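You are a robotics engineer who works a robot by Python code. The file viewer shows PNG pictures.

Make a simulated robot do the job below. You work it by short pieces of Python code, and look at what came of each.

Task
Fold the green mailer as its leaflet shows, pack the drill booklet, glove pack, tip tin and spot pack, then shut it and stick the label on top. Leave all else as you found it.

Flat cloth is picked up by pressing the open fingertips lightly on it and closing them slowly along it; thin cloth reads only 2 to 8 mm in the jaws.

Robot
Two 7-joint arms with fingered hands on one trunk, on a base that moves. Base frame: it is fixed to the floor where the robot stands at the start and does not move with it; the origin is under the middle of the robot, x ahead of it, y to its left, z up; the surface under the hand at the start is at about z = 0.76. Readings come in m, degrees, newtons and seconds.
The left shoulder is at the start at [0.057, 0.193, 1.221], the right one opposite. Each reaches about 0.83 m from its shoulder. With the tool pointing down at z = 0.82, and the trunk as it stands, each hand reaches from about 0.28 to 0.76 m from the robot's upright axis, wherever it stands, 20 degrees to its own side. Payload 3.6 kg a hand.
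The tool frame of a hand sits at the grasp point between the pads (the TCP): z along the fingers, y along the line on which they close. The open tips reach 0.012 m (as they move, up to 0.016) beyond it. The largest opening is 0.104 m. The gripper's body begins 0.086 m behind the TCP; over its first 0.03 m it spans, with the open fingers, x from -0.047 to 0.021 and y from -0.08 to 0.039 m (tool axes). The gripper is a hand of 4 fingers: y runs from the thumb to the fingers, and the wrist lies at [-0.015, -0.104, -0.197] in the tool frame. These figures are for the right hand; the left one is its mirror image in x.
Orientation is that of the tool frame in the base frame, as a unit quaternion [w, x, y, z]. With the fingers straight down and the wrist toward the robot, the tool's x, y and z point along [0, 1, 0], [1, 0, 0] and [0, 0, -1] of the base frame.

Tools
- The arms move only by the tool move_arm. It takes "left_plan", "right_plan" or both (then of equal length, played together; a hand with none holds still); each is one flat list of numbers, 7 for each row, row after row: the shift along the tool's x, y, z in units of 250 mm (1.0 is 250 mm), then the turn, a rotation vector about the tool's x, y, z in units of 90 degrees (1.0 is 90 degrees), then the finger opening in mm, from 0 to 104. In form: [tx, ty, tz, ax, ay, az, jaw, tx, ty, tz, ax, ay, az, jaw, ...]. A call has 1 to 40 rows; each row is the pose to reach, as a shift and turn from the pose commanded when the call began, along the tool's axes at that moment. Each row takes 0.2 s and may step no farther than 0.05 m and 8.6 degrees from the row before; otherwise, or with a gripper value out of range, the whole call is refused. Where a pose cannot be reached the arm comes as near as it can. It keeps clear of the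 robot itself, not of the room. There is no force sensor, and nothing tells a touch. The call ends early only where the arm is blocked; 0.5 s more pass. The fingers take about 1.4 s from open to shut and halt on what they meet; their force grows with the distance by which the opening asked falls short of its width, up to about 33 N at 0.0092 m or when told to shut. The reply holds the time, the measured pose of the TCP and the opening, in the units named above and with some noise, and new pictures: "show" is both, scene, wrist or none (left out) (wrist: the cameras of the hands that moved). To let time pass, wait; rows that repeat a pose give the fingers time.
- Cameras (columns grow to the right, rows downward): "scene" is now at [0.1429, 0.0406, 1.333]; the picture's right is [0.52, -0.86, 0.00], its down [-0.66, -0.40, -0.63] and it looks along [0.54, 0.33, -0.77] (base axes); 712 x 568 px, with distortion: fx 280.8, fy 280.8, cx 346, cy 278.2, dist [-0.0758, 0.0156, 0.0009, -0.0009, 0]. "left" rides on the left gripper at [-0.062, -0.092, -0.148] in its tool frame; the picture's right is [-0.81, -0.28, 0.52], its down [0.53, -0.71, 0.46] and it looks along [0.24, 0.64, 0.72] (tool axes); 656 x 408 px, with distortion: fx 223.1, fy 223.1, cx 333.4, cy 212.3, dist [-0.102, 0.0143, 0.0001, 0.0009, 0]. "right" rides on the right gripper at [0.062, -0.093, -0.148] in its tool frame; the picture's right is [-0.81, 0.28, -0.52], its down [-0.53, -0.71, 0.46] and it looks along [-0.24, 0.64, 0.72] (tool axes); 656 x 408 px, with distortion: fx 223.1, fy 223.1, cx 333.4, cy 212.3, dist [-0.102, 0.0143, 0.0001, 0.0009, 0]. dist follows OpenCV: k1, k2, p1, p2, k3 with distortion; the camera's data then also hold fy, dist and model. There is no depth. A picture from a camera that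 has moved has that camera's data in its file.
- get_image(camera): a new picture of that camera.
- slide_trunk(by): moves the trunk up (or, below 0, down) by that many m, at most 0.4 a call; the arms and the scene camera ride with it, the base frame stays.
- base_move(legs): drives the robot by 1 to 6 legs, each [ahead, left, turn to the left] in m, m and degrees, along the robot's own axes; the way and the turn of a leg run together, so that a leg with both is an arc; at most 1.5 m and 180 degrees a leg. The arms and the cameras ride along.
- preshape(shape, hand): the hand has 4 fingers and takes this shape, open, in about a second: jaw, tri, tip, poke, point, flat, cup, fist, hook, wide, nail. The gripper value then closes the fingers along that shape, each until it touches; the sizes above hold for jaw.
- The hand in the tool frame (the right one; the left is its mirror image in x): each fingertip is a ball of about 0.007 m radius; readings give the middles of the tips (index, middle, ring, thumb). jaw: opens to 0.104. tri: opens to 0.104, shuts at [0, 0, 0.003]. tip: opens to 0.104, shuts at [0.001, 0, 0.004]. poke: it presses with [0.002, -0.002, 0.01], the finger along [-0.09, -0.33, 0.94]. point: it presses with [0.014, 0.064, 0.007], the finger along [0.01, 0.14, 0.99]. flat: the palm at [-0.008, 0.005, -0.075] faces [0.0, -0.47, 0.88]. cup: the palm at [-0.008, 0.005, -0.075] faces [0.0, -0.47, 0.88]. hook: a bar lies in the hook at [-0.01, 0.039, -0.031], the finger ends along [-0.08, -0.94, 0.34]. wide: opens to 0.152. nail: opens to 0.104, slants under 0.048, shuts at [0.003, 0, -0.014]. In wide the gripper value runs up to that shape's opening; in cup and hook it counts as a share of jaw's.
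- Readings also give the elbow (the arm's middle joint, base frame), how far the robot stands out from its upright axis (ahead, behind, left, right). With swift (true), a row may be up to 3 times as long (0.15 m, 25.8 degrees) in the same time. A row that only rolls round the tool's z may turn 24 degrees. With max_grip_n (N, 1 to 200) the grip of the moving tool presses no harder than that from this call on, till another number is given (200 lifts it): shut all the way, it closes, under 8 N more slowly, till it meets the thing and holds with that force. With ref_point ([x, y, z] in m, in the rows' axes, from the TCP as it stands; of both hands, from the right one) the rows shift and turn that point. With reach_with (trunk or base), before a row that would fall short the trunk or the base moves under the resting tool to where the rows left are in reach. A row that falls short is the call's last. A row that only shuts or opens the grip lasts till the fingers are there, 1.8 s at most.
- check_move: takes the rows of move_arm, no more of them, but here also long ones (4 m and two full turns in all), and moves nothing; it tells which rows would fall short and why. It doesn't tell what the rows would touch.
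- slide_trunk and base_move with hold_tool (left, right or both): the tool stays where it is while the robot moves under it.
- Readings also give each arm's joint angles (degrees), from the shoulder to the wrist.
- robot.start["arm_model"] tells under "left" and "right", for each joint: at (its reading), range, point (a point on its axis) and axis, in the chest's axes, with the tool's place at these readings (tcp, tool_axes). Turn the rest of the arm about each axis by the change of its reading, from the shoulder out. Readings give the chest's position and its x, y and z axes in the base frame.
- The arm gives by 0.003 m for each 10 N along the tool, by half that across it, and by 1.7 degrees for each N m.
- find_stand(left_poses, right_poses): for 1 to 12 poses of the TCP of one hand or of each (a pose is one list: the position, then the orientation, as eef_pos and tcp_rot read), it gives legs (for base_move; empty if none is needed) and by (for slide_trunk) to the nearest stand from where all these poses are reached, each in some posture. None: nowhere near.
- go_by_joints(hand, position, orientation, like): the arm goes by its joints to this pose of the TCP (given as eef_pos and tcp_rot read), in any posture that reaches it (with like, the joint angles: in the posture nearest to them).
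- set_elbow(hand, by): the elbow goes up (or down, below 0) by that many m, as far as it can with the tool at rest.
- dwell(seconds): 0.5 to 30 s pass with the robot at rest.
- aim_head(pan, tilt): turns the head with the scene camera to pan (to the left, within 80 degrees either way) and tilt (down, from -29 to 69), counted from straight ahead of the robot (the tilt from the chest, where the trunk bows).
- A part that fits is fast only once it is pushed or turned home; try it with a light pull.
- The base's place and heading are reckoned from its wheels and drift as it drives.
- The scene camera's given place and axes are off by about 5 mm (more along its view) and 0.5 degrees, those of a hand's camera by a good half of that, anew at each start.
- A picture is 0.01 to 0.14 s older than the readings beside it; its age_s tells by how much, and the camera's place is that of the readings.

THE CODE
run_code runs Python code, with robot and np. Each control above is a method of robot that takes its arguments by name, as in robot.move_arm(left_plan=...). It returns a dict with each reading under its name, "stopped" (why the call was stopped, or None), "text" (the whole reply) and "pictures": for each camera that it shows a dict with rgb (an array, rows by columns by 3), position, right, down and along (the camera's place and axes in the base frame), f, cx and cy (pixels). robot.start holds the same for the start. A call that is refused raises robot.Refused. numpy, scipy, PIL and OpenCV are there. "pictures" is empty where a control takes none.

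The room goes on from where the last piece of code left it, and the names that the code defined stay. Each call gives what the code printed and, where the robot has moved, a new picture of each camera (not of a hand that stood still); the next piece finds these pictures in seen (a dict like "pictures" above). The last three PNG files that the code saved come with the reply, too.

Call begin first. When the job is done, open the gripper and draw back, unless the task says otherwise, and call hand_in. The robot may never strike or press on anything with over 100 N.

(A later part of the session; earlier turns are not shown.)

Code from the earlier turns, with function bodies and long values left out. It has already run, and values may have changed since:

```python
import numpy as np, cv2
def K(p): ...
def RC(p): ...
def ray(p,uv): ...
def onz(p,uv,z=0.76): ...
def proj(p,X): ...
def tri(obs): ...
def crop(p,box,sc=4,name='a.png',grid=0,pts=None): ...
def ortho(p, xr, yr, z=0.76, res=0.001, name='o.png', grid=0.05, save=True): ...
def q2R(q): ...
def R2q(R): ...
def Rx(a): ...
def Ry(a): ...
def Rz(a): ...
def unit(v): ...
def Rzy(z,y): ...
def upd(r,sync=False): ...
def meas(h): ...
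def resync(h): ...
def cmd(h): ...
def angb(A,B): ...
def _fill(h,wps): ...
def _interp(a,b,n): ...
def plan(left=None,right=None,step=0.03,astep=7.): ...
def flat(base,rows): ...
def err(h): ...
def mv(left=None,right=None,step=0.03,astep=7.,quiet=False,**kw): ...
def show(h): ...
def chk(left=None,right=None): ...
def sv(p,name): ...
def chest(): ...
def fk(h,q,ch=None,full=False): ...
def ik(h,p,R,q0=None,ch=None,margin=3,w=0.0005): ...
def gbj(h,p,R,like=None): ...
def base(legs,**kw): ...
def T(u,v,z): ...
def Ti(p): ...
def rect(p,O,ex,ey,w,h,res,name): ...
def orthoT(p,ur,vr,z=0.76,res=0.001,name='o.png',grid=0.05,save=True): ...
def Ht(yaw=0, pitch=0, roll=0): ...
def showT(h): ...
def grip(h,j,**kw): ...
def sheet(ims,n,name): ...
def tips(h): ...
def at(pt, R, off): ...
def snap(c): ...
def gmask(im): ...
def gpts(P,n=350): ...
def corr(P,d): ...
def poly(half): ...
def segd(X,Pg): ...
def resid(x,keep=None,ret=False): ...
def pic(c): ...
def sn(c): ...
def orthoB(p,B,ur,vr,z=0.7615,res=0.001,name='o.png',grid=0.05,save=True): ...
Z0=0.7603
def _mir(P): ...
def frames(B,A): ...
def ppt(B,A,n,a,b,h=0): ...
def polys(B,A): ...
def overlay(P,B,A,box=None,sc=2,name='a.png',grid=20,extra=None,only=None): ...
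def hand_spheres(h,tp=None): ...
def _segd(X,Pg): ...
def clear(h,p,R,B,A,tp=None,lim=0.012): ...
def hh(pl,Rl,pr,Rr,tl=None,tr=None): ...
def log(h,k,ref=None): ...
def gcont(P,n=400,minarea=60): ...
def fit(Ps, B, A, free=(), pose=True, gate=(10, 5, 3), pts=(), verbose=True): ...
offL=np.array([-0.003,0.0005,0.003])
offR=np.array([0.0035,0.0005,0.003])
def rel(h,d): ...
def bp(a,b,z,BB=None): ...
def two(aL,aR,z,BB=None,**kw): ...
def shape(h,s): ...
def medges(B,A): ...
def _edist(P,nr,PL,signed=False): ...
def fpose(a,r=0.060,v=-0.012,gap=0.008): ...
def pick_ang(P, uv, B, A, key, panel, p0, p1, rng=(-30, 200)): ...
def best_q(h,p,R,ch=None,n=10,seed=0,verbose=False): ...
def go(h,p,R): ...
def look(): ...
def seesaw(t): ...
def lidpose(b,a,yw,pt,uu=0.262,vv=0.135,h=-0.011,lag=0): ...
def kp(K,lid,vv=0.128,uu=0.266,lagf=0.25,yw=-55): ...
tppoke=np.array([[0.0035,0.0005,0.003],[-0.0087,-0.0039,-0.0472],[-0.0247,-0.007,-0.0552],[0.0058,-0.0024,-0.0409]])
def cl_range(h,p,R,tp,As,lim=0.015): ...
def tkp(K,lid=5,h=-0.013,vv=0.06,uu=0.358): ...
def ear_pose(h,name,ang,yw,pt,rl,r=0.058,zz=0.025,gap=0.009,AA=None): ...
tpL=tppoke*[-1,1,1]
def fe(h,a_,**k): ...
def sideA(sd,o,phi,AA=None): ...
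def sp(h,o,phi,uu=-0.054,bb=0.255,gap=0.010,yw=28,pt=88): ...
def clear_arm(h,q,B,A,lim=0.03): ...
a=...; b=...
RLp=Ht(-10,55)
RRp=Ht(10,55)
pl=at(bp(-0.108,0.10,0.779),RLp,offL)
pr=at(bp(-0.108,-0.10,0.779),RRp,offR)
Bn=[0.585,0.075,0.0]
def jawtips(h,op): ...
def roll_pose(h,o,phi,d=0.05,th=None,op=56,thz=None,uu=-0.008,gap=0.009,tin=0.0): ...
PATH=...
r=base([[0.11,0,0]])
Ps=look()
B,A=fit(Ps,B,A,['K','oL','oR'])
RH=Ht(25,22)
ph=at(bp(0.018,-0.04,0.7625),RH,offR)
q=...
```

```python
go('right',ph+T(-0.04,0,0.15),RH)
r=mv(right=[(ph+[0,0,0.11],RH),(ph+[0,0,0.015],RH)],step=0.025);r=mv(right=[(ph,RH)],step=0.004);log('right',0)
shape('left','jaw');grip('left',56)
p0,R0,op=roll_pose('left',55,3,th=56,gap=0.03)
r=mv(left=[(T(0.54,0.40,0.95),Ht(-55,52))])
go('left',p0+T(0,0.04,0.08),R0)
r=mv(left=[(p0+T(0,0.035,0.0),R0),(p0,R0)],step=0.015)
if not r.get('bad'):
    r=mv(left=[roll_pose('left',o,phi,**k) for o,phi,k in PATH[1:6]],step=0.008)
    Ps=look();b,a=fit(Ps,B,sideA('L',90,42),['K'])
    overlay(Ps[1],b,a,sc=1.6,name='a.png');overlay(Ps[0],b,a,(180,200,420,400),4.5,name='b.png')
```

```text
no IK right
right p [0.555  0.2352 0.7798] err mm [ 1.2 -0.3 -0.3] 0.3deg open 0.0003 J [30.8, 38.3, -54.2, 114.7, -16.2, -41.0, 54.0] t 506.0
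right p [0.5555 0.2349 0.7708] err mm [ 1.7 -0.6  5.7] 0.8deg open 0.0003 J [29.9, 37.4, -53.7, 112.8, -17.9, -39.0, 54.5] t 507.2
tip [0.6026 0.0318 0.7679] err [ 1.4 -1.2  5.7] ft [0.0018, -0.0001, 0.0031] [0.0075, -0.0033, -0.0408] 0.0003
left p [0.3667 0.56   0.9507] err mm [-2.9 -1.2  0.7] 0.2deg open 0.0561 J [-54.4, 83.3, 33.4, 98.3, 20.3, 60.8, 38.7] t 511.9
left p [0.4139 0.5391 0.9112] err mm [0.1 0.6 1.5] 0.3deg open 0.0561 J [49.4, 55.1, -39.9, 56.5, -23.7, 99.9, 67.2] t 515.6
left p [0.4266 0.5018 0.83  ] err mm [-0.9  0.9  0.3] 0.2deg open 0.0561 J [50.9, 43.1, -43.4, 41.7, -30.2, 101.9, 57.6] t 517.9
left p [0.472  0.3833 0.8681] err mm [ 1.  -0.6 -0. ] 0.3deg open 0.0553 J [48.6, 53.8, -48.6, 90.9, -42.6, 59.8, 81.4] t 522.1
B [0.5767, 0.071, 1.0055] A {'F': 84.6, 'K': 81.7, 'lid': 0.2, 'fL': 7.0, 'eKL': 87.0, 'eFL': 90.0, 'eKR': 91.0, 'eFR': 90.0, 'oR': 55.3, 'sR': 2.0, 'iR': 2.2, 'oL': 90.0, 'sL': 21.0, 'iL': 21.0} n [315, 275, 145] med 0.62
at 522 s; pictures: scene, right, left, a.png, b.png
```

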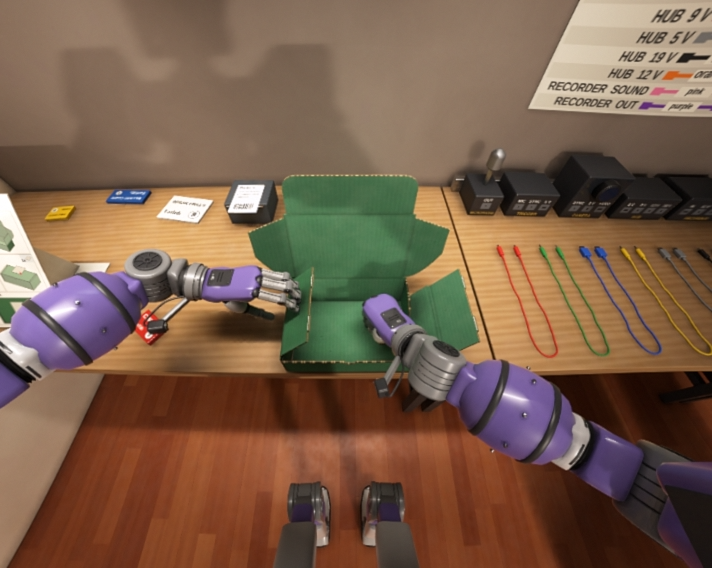

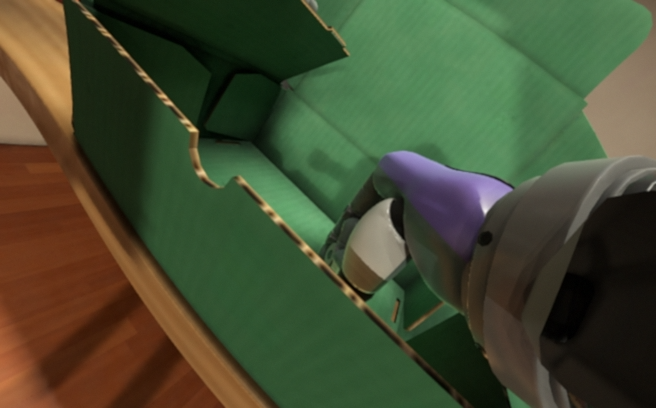

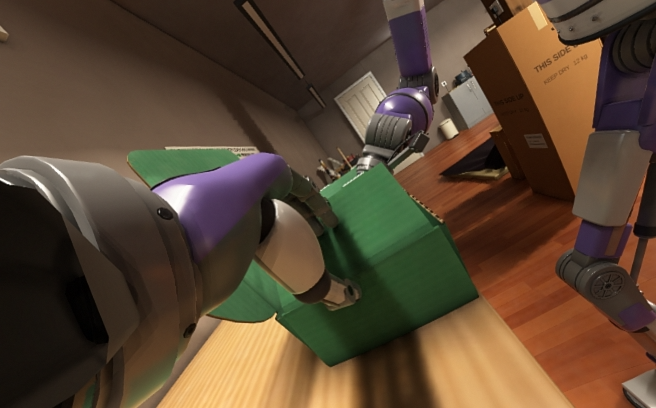

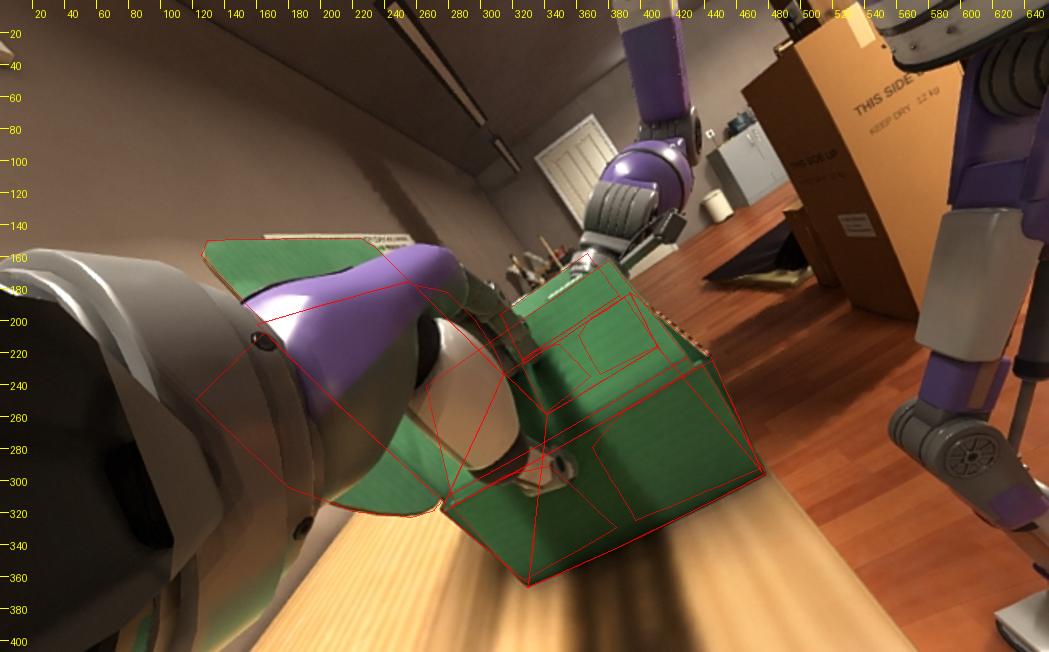

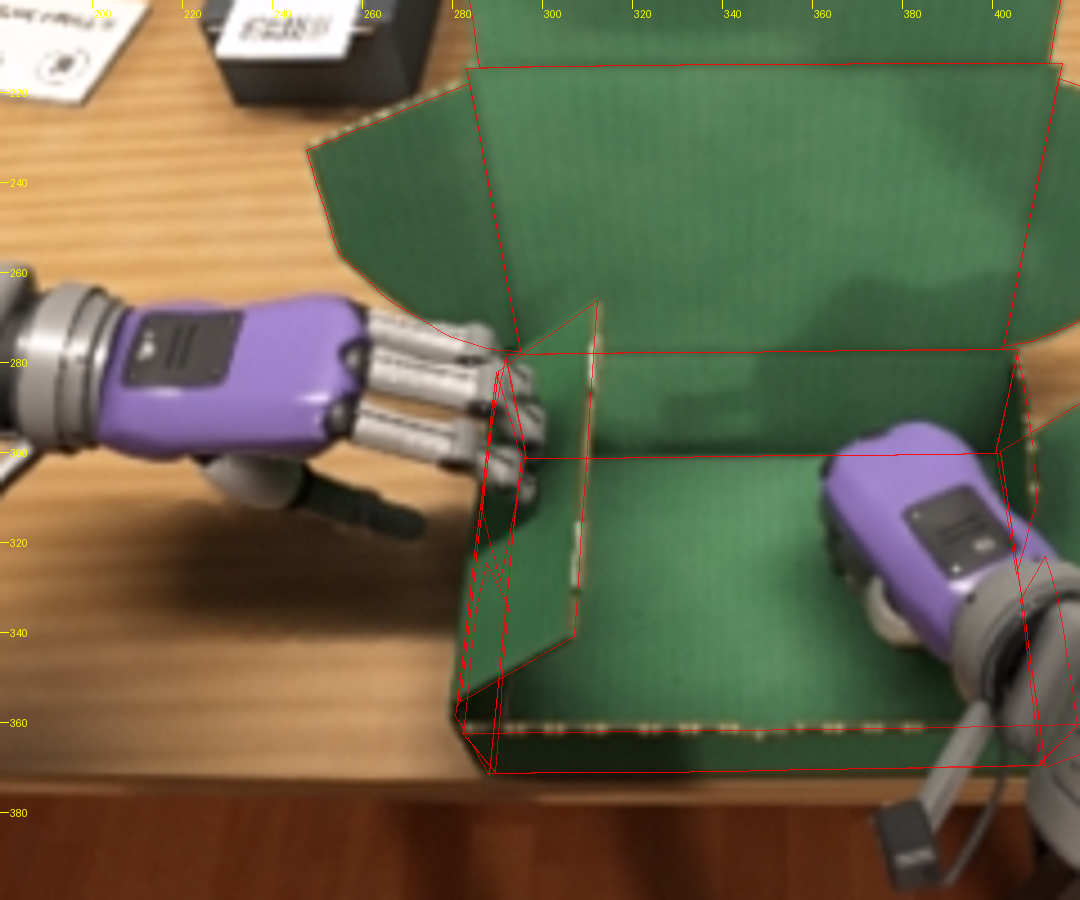

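```python
B=b
def quant(rows,h,minstep=3.5):
    # keep opening changes either zero or at least minstep
    j=cmd(h)[2];out=[]
    for i,(p,R,o) in enumerate(rows):
        if abs(o-j)>=minstep: j=o
        out.append((p,R,j))
    return out
def run_rows(h,wps,step=0.006,astep=4,**kw):
    rows=quant(plan(**{h:wps},step=step,astep=astep)[h],h)
    return mv(**{h:rows},step=0.05,astep=8.5,**kw)
r=run_rows('left',[roll_pose('left',o,phi,**k) for o,phi,k in PATH[6:10]])
log('left',1)
Ps=look();b,a=fit(Ps,B,sideA('L',90,100),['K'])
overlay(Ps[2],b,a,(60,0,400,260),3,name='a.png',only=['iL','oL','F']);overlay(Ps[0],b,a,(200,220,420,400),4.5,name='b.png',only=['iL','oL','sL','base'])
```

```text
left p [0.4729 0.3585 0.8349] err mm [0.3 0.3 1.1] 0.5deg open 0.0557 J [62.8, 54.8, -66.7, 103.6, -72.8, 46.0, 112.4] t 524.5
tip [0.5786 0.1394 0.8408] err [0.4 0.2 1.1] ft [-0.006, 0.0352, 0.0037] [-0.0003, -0.0363, 0.0032] 0.0557
B [0.5775, 0.0732, 0.4617] A {'F': 84.6, 'K': 84.4, 'lid': 0.2, 'fL': 7.0, 'eKL': 87.0, 'eFL': 90.0, 'eKR': 91.0, 'eFR': 90.0, 'oR': 55.3, 'sR': 2.0, 'iR': 2.2, 'oL': 90.0, 'sL': 50.0, 'iL': 50.0} n [326, 267, 120] med 0.6
at 524 s; pictures: scene, left, a.png, b.png
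```

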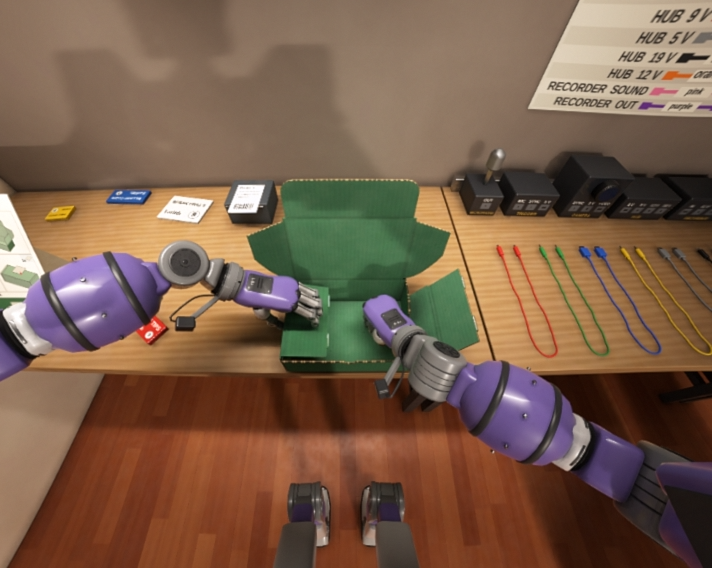

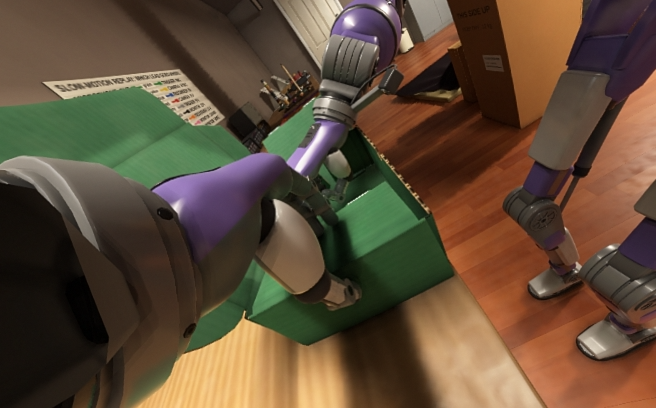

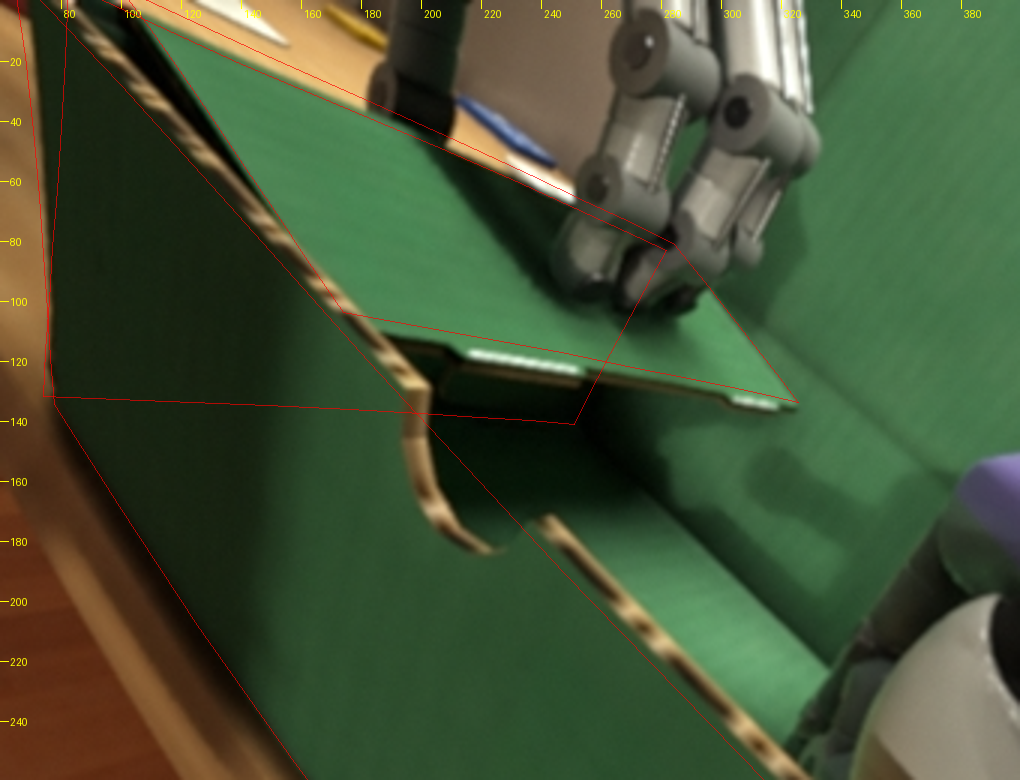

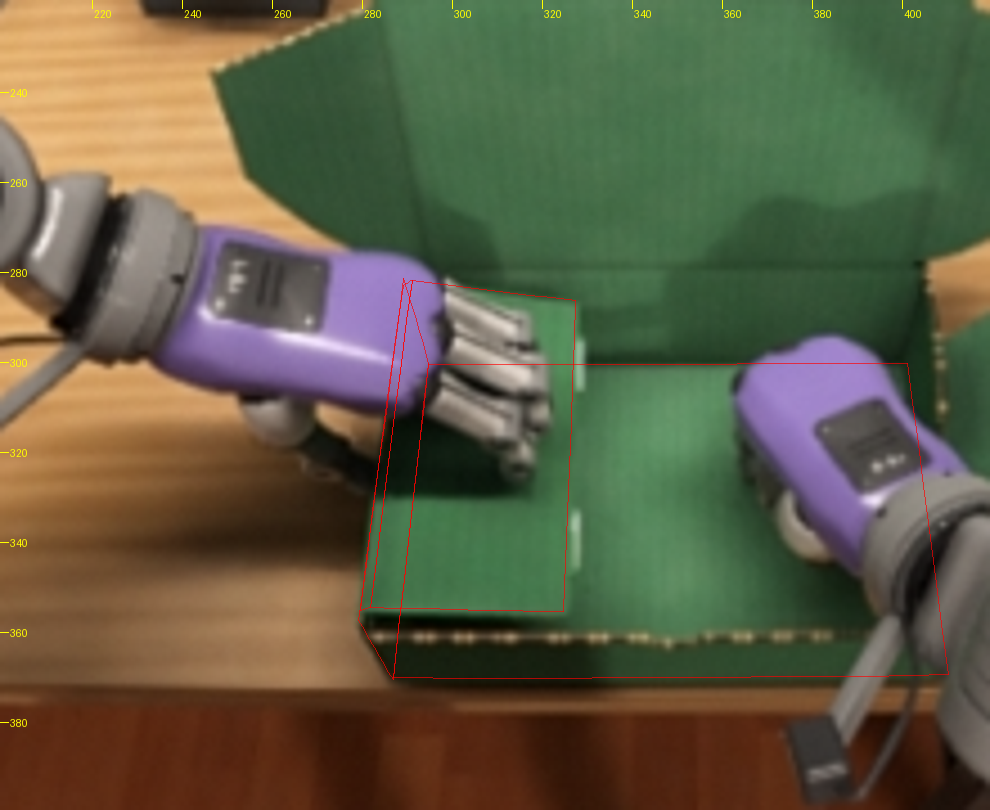

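```python
B=b;A['K']=84.4
r=run_rows('left',[roll_pose('left',o,phi,d=0.048,**k) for o,phi,k in PATH[10:13]]+[roll_pose('left',90,160,d=0.048,thz=0.038)],step=0.004)
log('left',1);print(tips('left'))
Ps=look()
overlay(Ps[2],B,sideA('L',90,158),(60,0,400,260),3,name='a.png',only=['iL','oL','F']);overlay(Ps[0],B,sideA('L',90,158),(200,220,420,400),4.5,name='b.png',only=['iL','oL','sL','base'])
```

```text
left p [0.4688 0.3737 0.8051] err mm [-0.7  2.3  3. ] 0.3deg open 0.0267 J [69.4, 51.2, -74.5, 104.4, -93.4, 51.0, 130.8] t 527.2
tip [0.58   0.171  0.8017] err [0.1 2.4 3. ] ft [-0.0051, 0.0175, 0.0023] [-0.0002, -0.0165, 0.0004] 0.0267
[[0.5638 0.1723 0.8026]
 [0.58   0.171  0.8017]
 [0.5954 0.1724 0.805 ]
 [0.5683 0.2063 0.8049]]
at 527 s; pictures: scene, left, a.png, b.png
```

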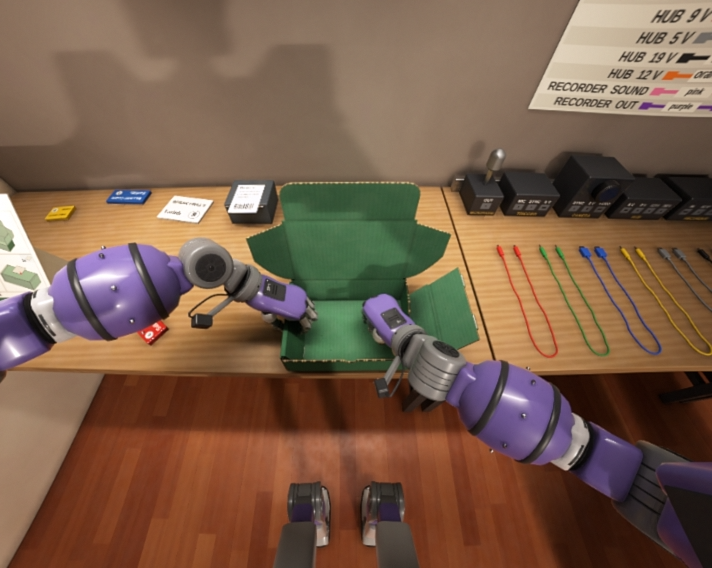

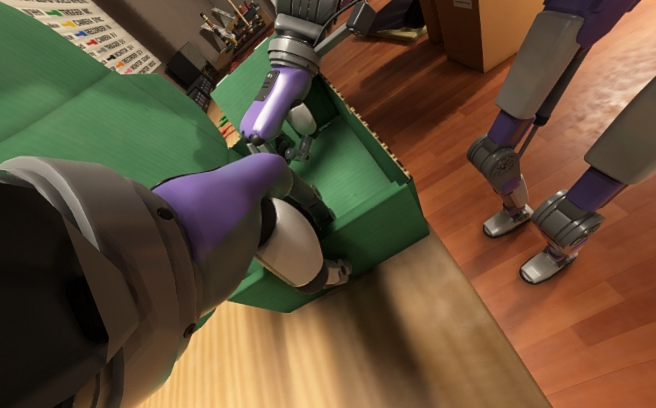

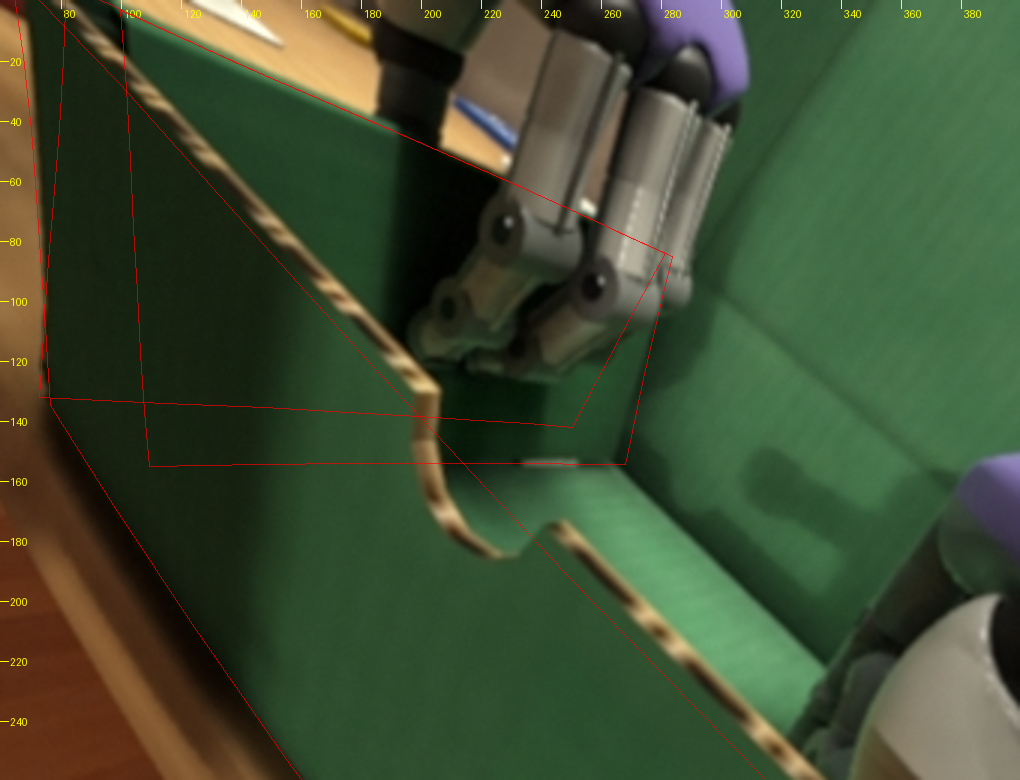

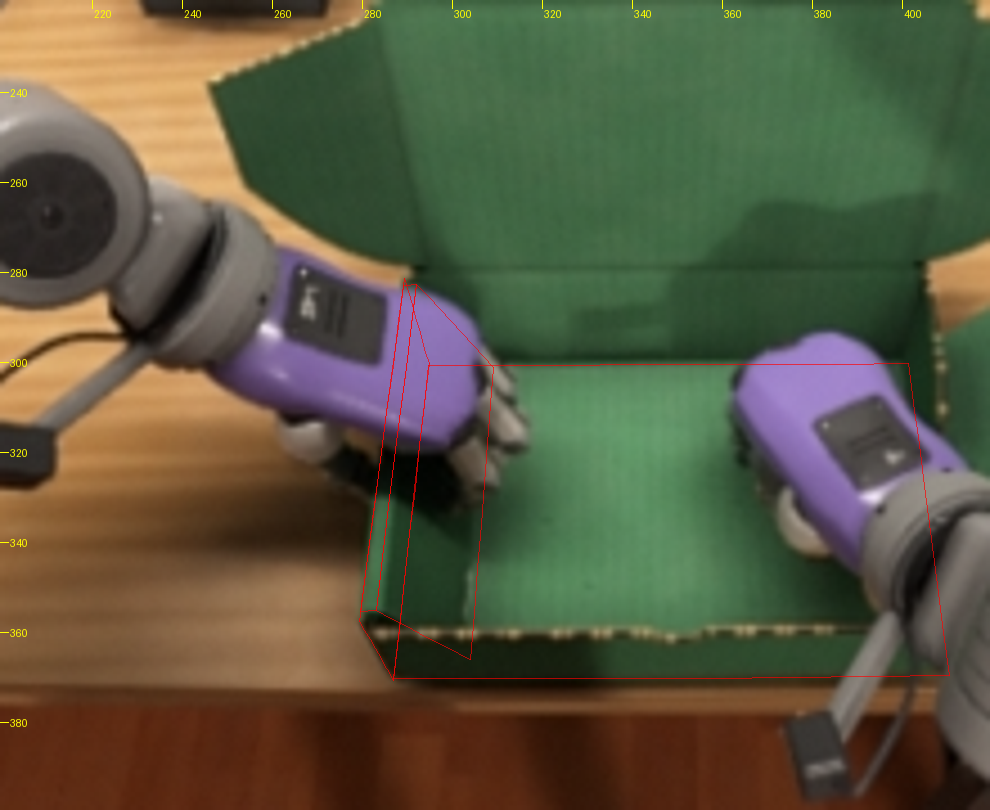

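```python
r=run_rows('left',[roll_pose('left',90,170,d=0.052,thz=0.029),roll_pose('left',90,180,d=0.055,thz=0.025)],step=0.003)
log('left',1)
grip('left',0,max_grip_n=25);log('left',1);print(tips('left'))
Ps=look()
overlay(Ps[2],B,sideA('L',90,180),(60,0,400,260),3,name='a.png',only=['iL','oL','F'])
```

```text
left p [0.4671 0.3807 0.7911] err mm [0.3 2.1 2.6] 0.4deg open 0.017 J [69.2, 50.6, -75.4, 103.2, -95.8, 51.6, 131.2] t 529.1
tip [0.5801 0.1848 0.7896] err [1.  1.9 2.6] ft [-0.0056, 0.0108, 0.0023] [-0.0011, -0.0066, 0.0003] 0.017
tip [0.5795 0.1836 0.79  ] err [0.2 0.5 4.3] ft [-0.0059, 0.0105, 0.0026] [0.0006, -0.0079, 0.0005] 0.0149
[[0.5629 0.1853 0.7897]
 [0.5795 0.1836 0.79  ]
 [0.5958 0.1839 0.7931]
 [0.5692 0.2036 0.7927]]
at 530 s; pictures: scene, left, a.png
```

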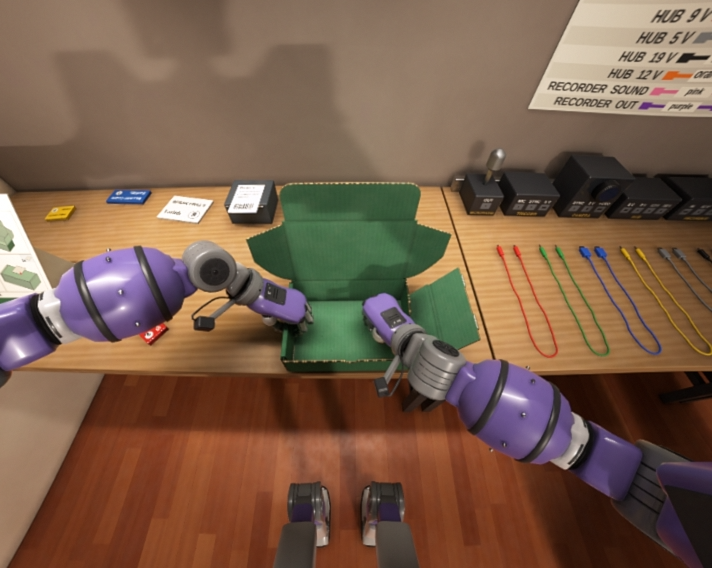

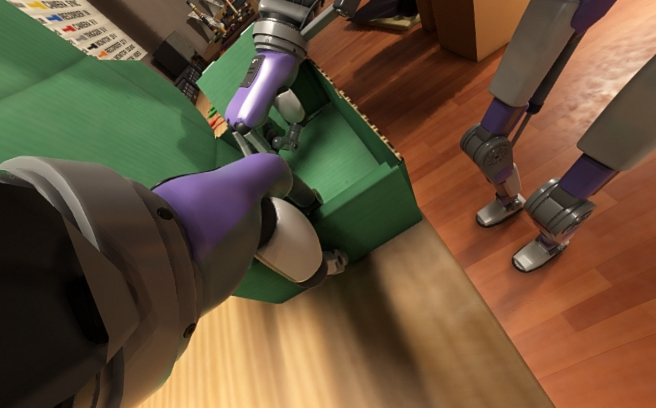

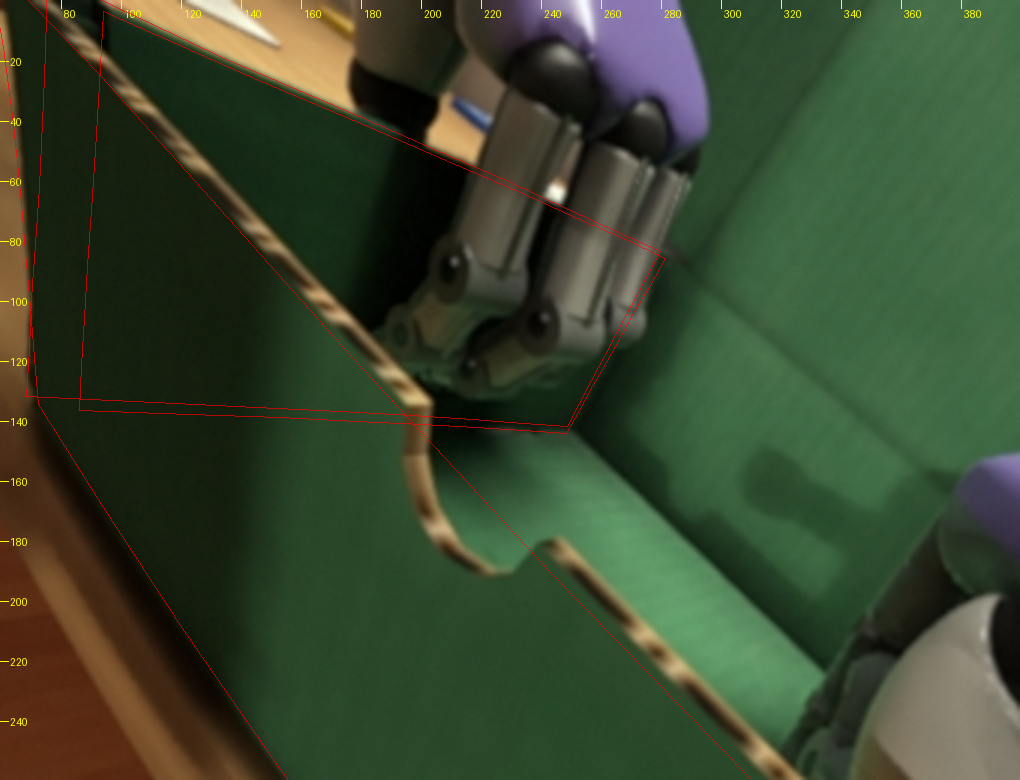

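```python
grip('left',22,max_grip_n=200);log('left',1)
P1=pic('right')
r=mv(left=[(rel('left',(0,0,0.002)),None,45)])
upd(robot.dwell(seconds=1.0))
Ps=look()
overlay(Ps[2],B,sideA('L',90,180),(60,0,400,260),3,name='a.png',only=['iL','oL','F'])
crop(Ps[0],(240,240,400,390),6,'b.png')
```

```text
tip [0.5797 0.1818 0.784 ] err [-0.8  0.7 -0.9] ft [-0.0049, 0.0146, 0.0021] [0.0001, -0.0107, 0.0007] 0.0215
left p [0.4673 0.379  0.7888] err mm [ 0.5  0.4 -1.7] 0.2deg open 0.0403 J [69.1, 50.4, -75.6, 103.2, -96.3, 51.6, 131.7] t 531.5
at 532 s; pictures: scene, left, a.png, b.png
```

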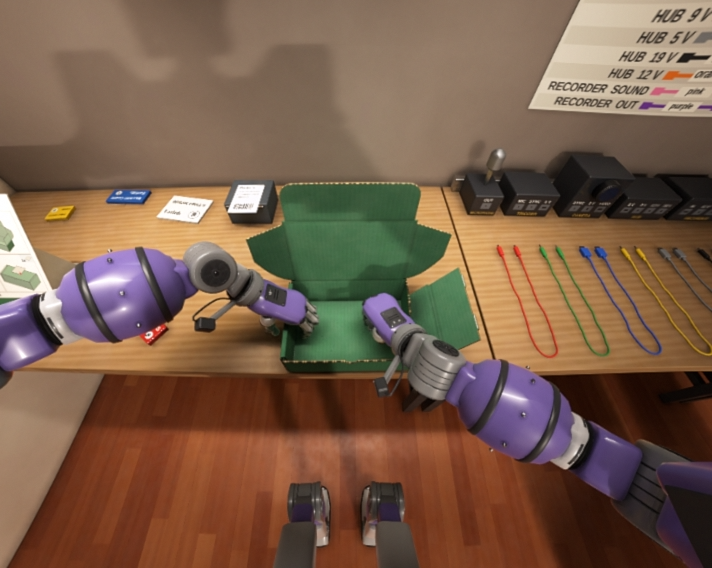

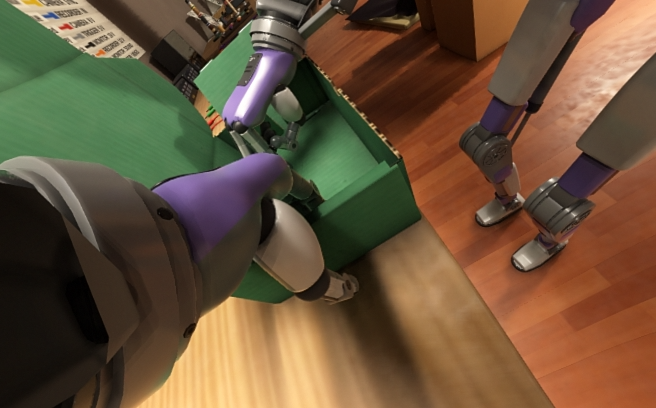

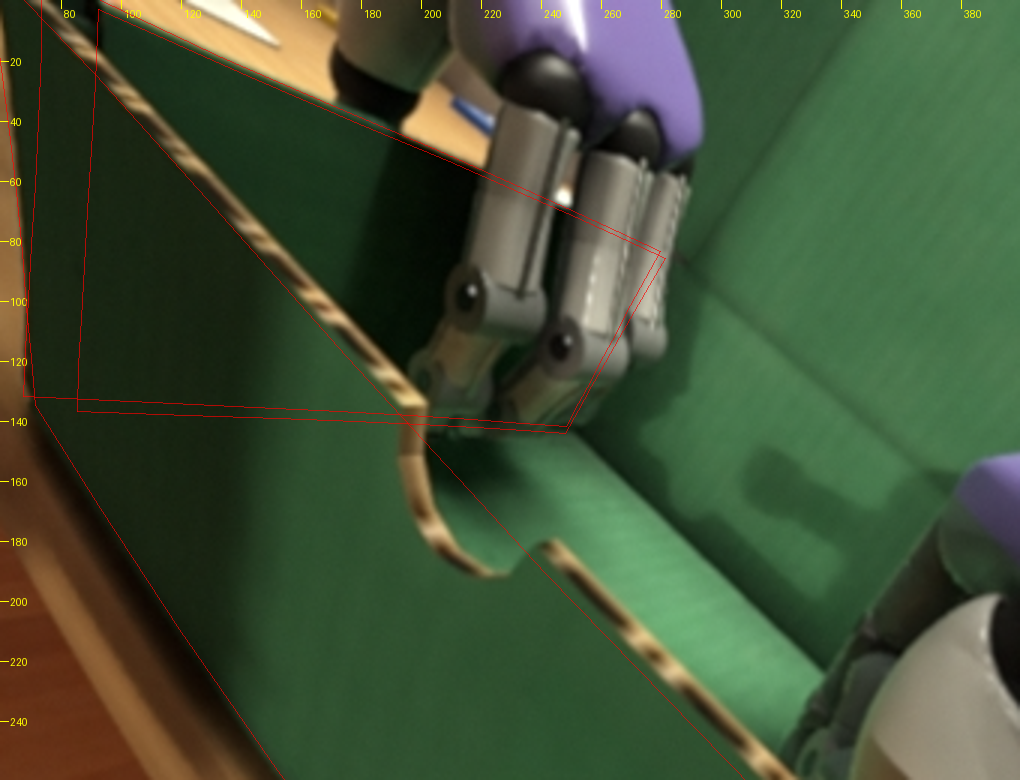

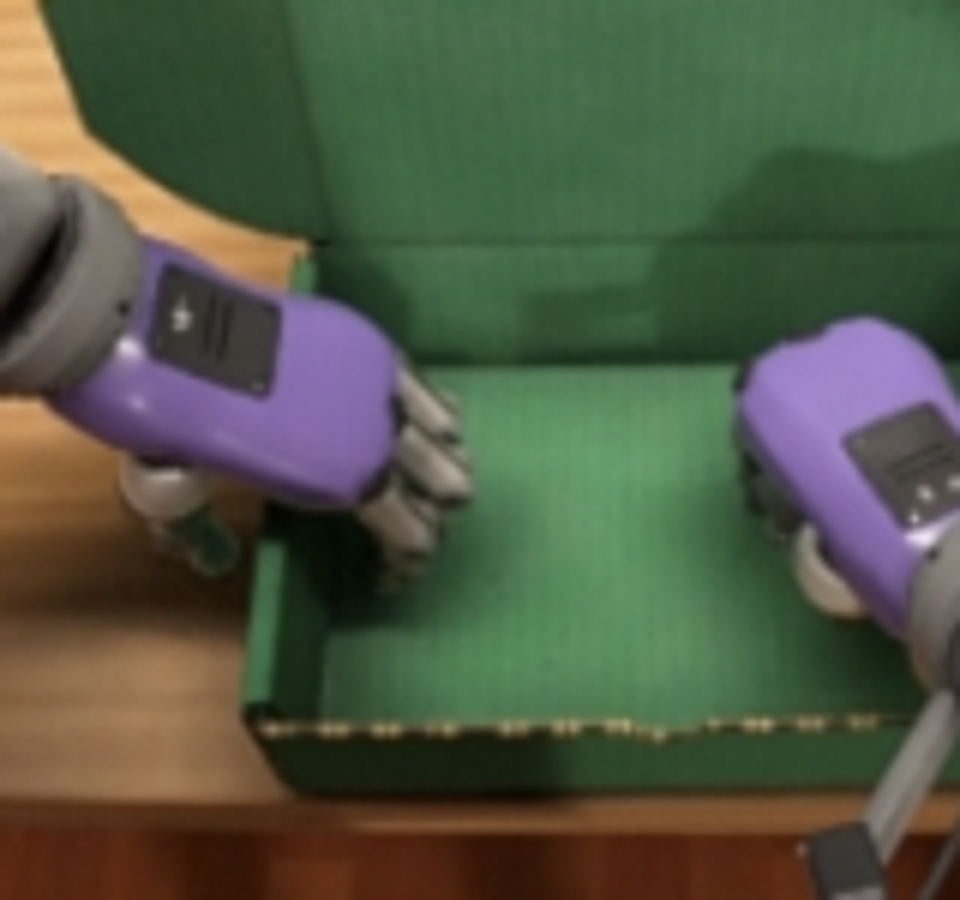

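```python
A=sideA('L',90,180);A.update(eKL=90,K=86.5,F=87)
r=mv(left=[(rel('left',(0,0,0.085)),None),(rel('left',(-0.03,0.08,0.12)),Ht(-65,15))],step=0.02)
Ps=look();b,a=fit(Ps,B,A,['K','lid','oR'])
crop(Ps[2],(150,40,330,190),6,'a.png');crop(Ps[0],(250,250,400,390),6,'b.png')
```

```text
left p [0.4112 0.4425 0.9097] err mm [ 0.  -0.9 -0.8] 0.3deg open 0.0437 J [58.0, 84.7, -63.6, 124.8, -67.9, 26.0, 125.7] t 534.9
B [0.5774, 0.072, 1.0417] A {'F': 87.0, 'K': 84.5, 'lid': 2.6, 'fL': 7.0, 'eKL': 90.0, 'eFL': 90.0, 'eKR': 91.0, 'eFR': 90.0, 'oR': 54.2, 'sR': 2.0, 'iR': 2.2, 'oL': 90.0, 'sL': 90.0, 'iL': 90.0} n [369, 274, 175] med 0.51
at 535 s; pictures: scene, left, a.png, b.png
```

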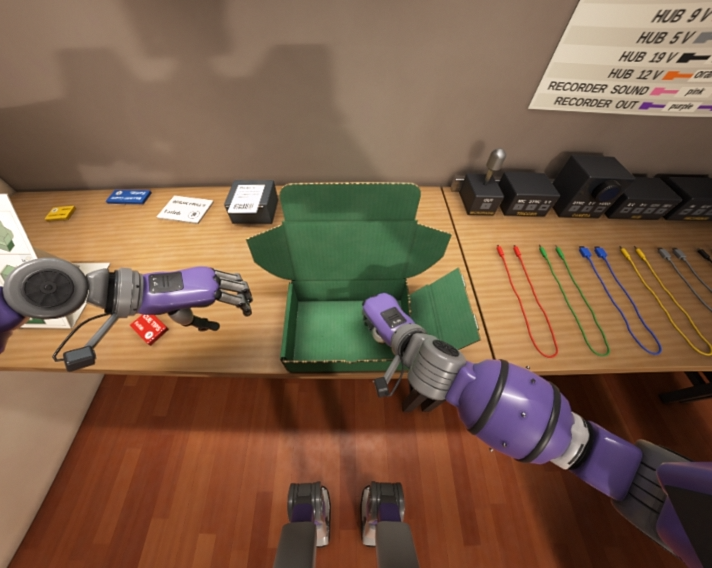

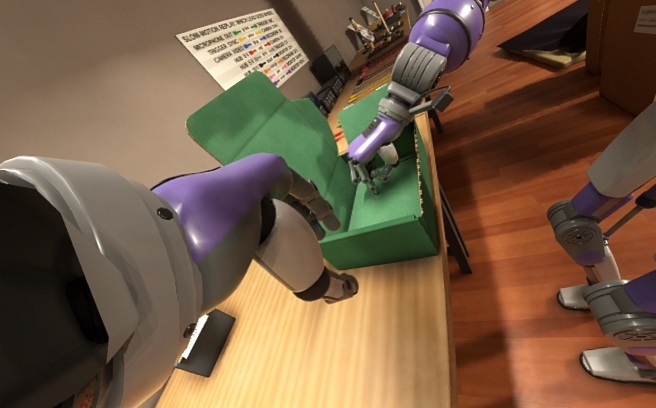

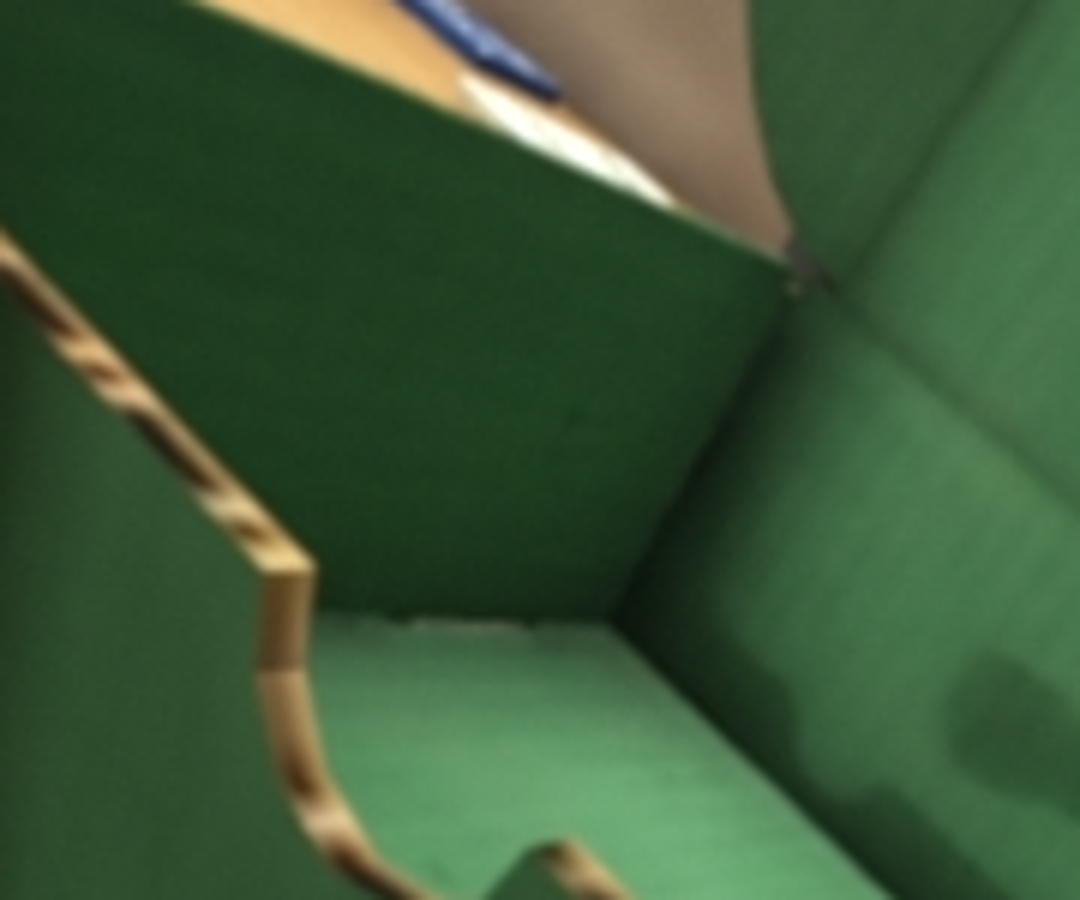

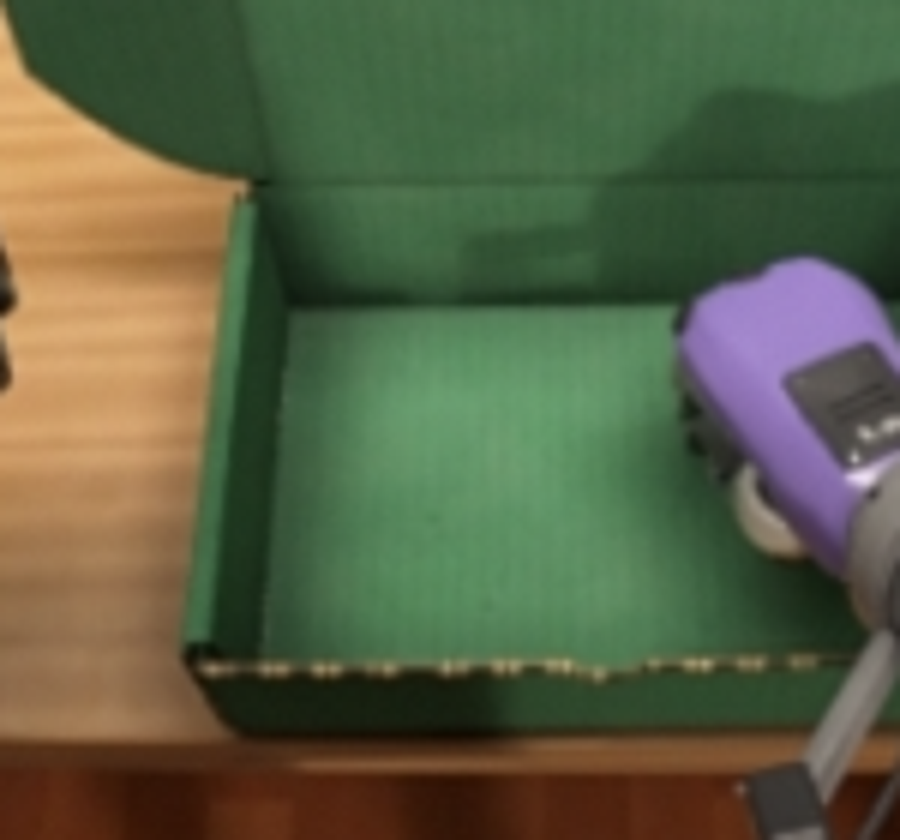

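```python
B=b;A=dict(a,K=86,lid=1)
r=mv(right=[(rel('right',(0,0,0.012)),None)],step=0.004)
r=mv(right=[(rel('right',(0,0,0.11)),None),(T(0.53,-0.06,0.95),Ht(35,40)),(T(0.53,-0.24,0.96),Ht(55,52))])
shape('right','jaw');grip('right',56)
shape('left','poke')
RH=Ht(-25,22);ph=at(bp(0.018,0.04,0.7625),RH,offL);print(clear('left',ph,RH,B,A,tpL,lim=0.015))
r=go('left',ph+T(-0.02,0.01,0.125),RH)
if r is not None:
    r=mv(left=[(ph+[0,0,0.10],RH),(ph+[0,0,0.015],RH)],step=0.025);r=mv(left=[(ph,RH)],step=0.004);log('left',0)
    p0,R0,op=roll_pose('right',54,3,th=56,gap=0.03)
    r=go('right',p0+T(0,-0.04,0.08),R0)
    if r is not None:
        r=mv(right=[(p0+T(0,-0.035,0.0),R0),(p0,R0)],step=0.015)
Ps=look();b,a=fit(Ps,B,A,['K','oR'])
```

```text
right p [0.5545 0.2344 0.777 ] err mm [ 0.7 -1.1 -0.1] 0.2deg open 0.0003 J [30.7, 38.2, -54.5, 114.1, -16.9, -40.6, 54.6] t 535.9
right p [ 0.5803 -0.0433  0.962 ] err mm [ 0.1 -0.1  2. ] 0.2deg open 0.0003 J [-11.4, 45.9, 30.7, 101.8, -36.4, 66.4, 86.4] t 539.7
{'f0-base': -7, 'palm-F': 13, 'flange-F': 7, 'flange-eFL': 10, 'palm-oL': 13, 'flange-oL': 9, 'palm-sL': 11, 'flange-sL': 7, 'palm-iL': 11, 'flange-iL': 7, 'f0-table': -4}
left p [0.4971 0.3157 0.89  ] err mm [ 0.8  0.2 -0.1] 0.2deg open 0.0002 J [22.7, 33.5, -38.1, 136.9, -1.3, -59.7, 31.3] t 547.0
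left p [0.5191 0.3118 0.7797] err mm [ 0.6 -1.2 -0.4] 0.3deg open 0.0002 J [19.1, 27.4, -39.6, 114.7, -9.5, -38.9, 32.3] t 548.6
left p [0.52   0.3126 0.7702] err mm [ 1.5 -0.4  5.1] 0.8deg open 0.0002 J [18.8, 26.9, -39.3, 112.7, -10.3, -36.4, 32.6] t 549.9
tip [0.5965 0.1126 0.7673] err [ 1.3 -0.9  5.1] ft [-0.0017, 0.0004, 0.0033] [-0.0059, -0.0028, -0.0407] 0.0002
right p [ 0.6139 -0.0094  0.9086] err mm [-0.3 -1.3  0.6] 0.2deg open 0.0566 J [51.8, 55.2, -43.1, 52.1, -22.4, 103.4, 65.2] t 552.4
STOPPED: None ['right hand out of reach, approached as far as the arm can: row 6 (row 6: joint 6 at its end (1 is at the shoulder); short by 0.008 m and 0.0 degrees)']
right err (array([ 0.011 , -0.0329,  0.0075]), np.float64(0.1373401451162439))
right p [ 0.6114 -0.0035  0.8355] err mm [0. 0. 0.] 0.0deg open 0.0566 J [61.7, 41.2, -59.6, 20.7, -22.3, 115.1, 50.4] t 554.0
B [0.5763, 0.0709, 1.4736] A {'F': 87.0, 'K': 85.7, 'lid': 1.0, 'fL': 7.0, 'eKL': 90.0, 'eFL': 90.0, 'eKR': 91.0, 'eFR': 90.0, 'oR': 55.1, 'sR': 2.0, 'iR': 2.2, 'oL': 90.0, 'sL': 90.0, 'iL': 90.0} n [327, 199, 0] med 0.47
at 554 s; pictures: scene, right, left
```

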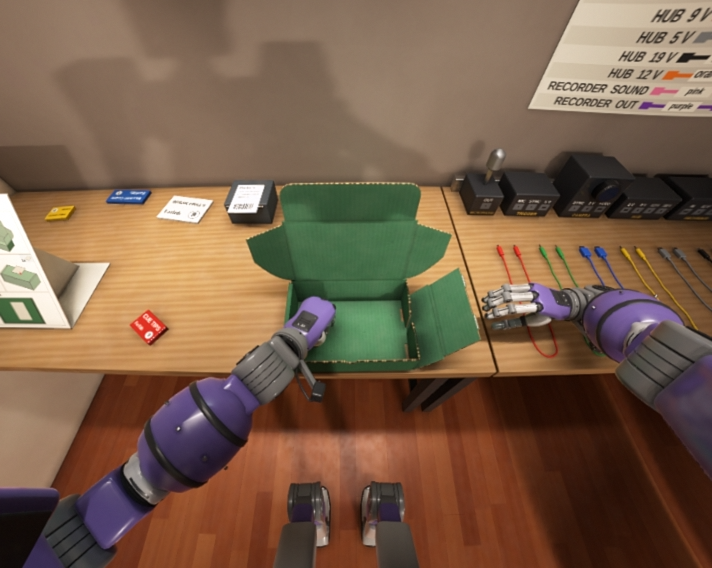

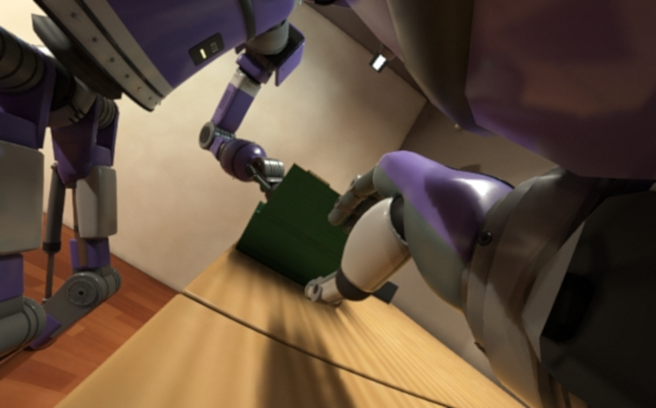

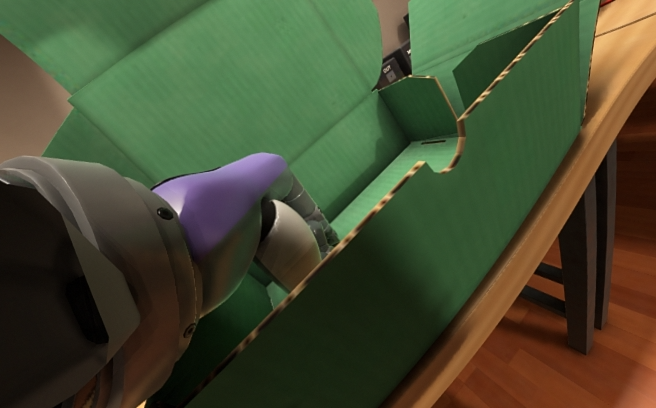

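```python
B=b
print(chk(right=[roll_pose('right',o,phi,**k)[:2] for o,phi,k in PATH[1:]]))
r=run_rows('right',[roll_pose('right',55,3,th=55,gap=0.022),roll_pose('right',56,3,th=55)]+[roll_pose('right',o,phi,d=0.048,**k) for o,phi,k in PATH[2:7]],step=0.008)
Ps=look();b,a=fit(Ps,B,sideA('R',90,62),['K'])
overlay(Ps[1],b,a,(320,0,656,260),3,name='a.png',only=['iR','oR','F','eKR','eFR']);overlay(Ps[0],b,a,(270,220,490,400),4.5,name='b.png',only=['iR','oR','sR','base'])
```

```text
every row is in reach
right fingertips at the last pose, as now bent (base frame): [[0.537, 0.177, 0.788], [0.553, 0.184, 0.788], [0.568, 0.191, 0.791], [0.569, 0.114, 0.793]]
right p [0.554  0.1542 0.857 ] err mm [ 2.6 -1.1 -1.1] 0.1deg open 0.0585 J [64.6, 59.1, -70.9, 93.8, -37.8, 51.5, 79.9] t 559.7
B [0.5746, 0.0737, 1.0726] A {'F': 87.0, 'K': 85.9, 'lid': 1.0, 'fL': 7.0, 'eKL': 90.0, 'eFL': 90.0, 'eKR': 91.0, 'eFR': 90.0, 'oR': 90.0, 'sR': 31.0, 'iR': 31.0, 'oL': 90.0, 'sL': 90.0, 'iL': 90.0} n [293, 143, 275] med 0.52
at 560 s; pictures: scene, right, a.png, b.png
```

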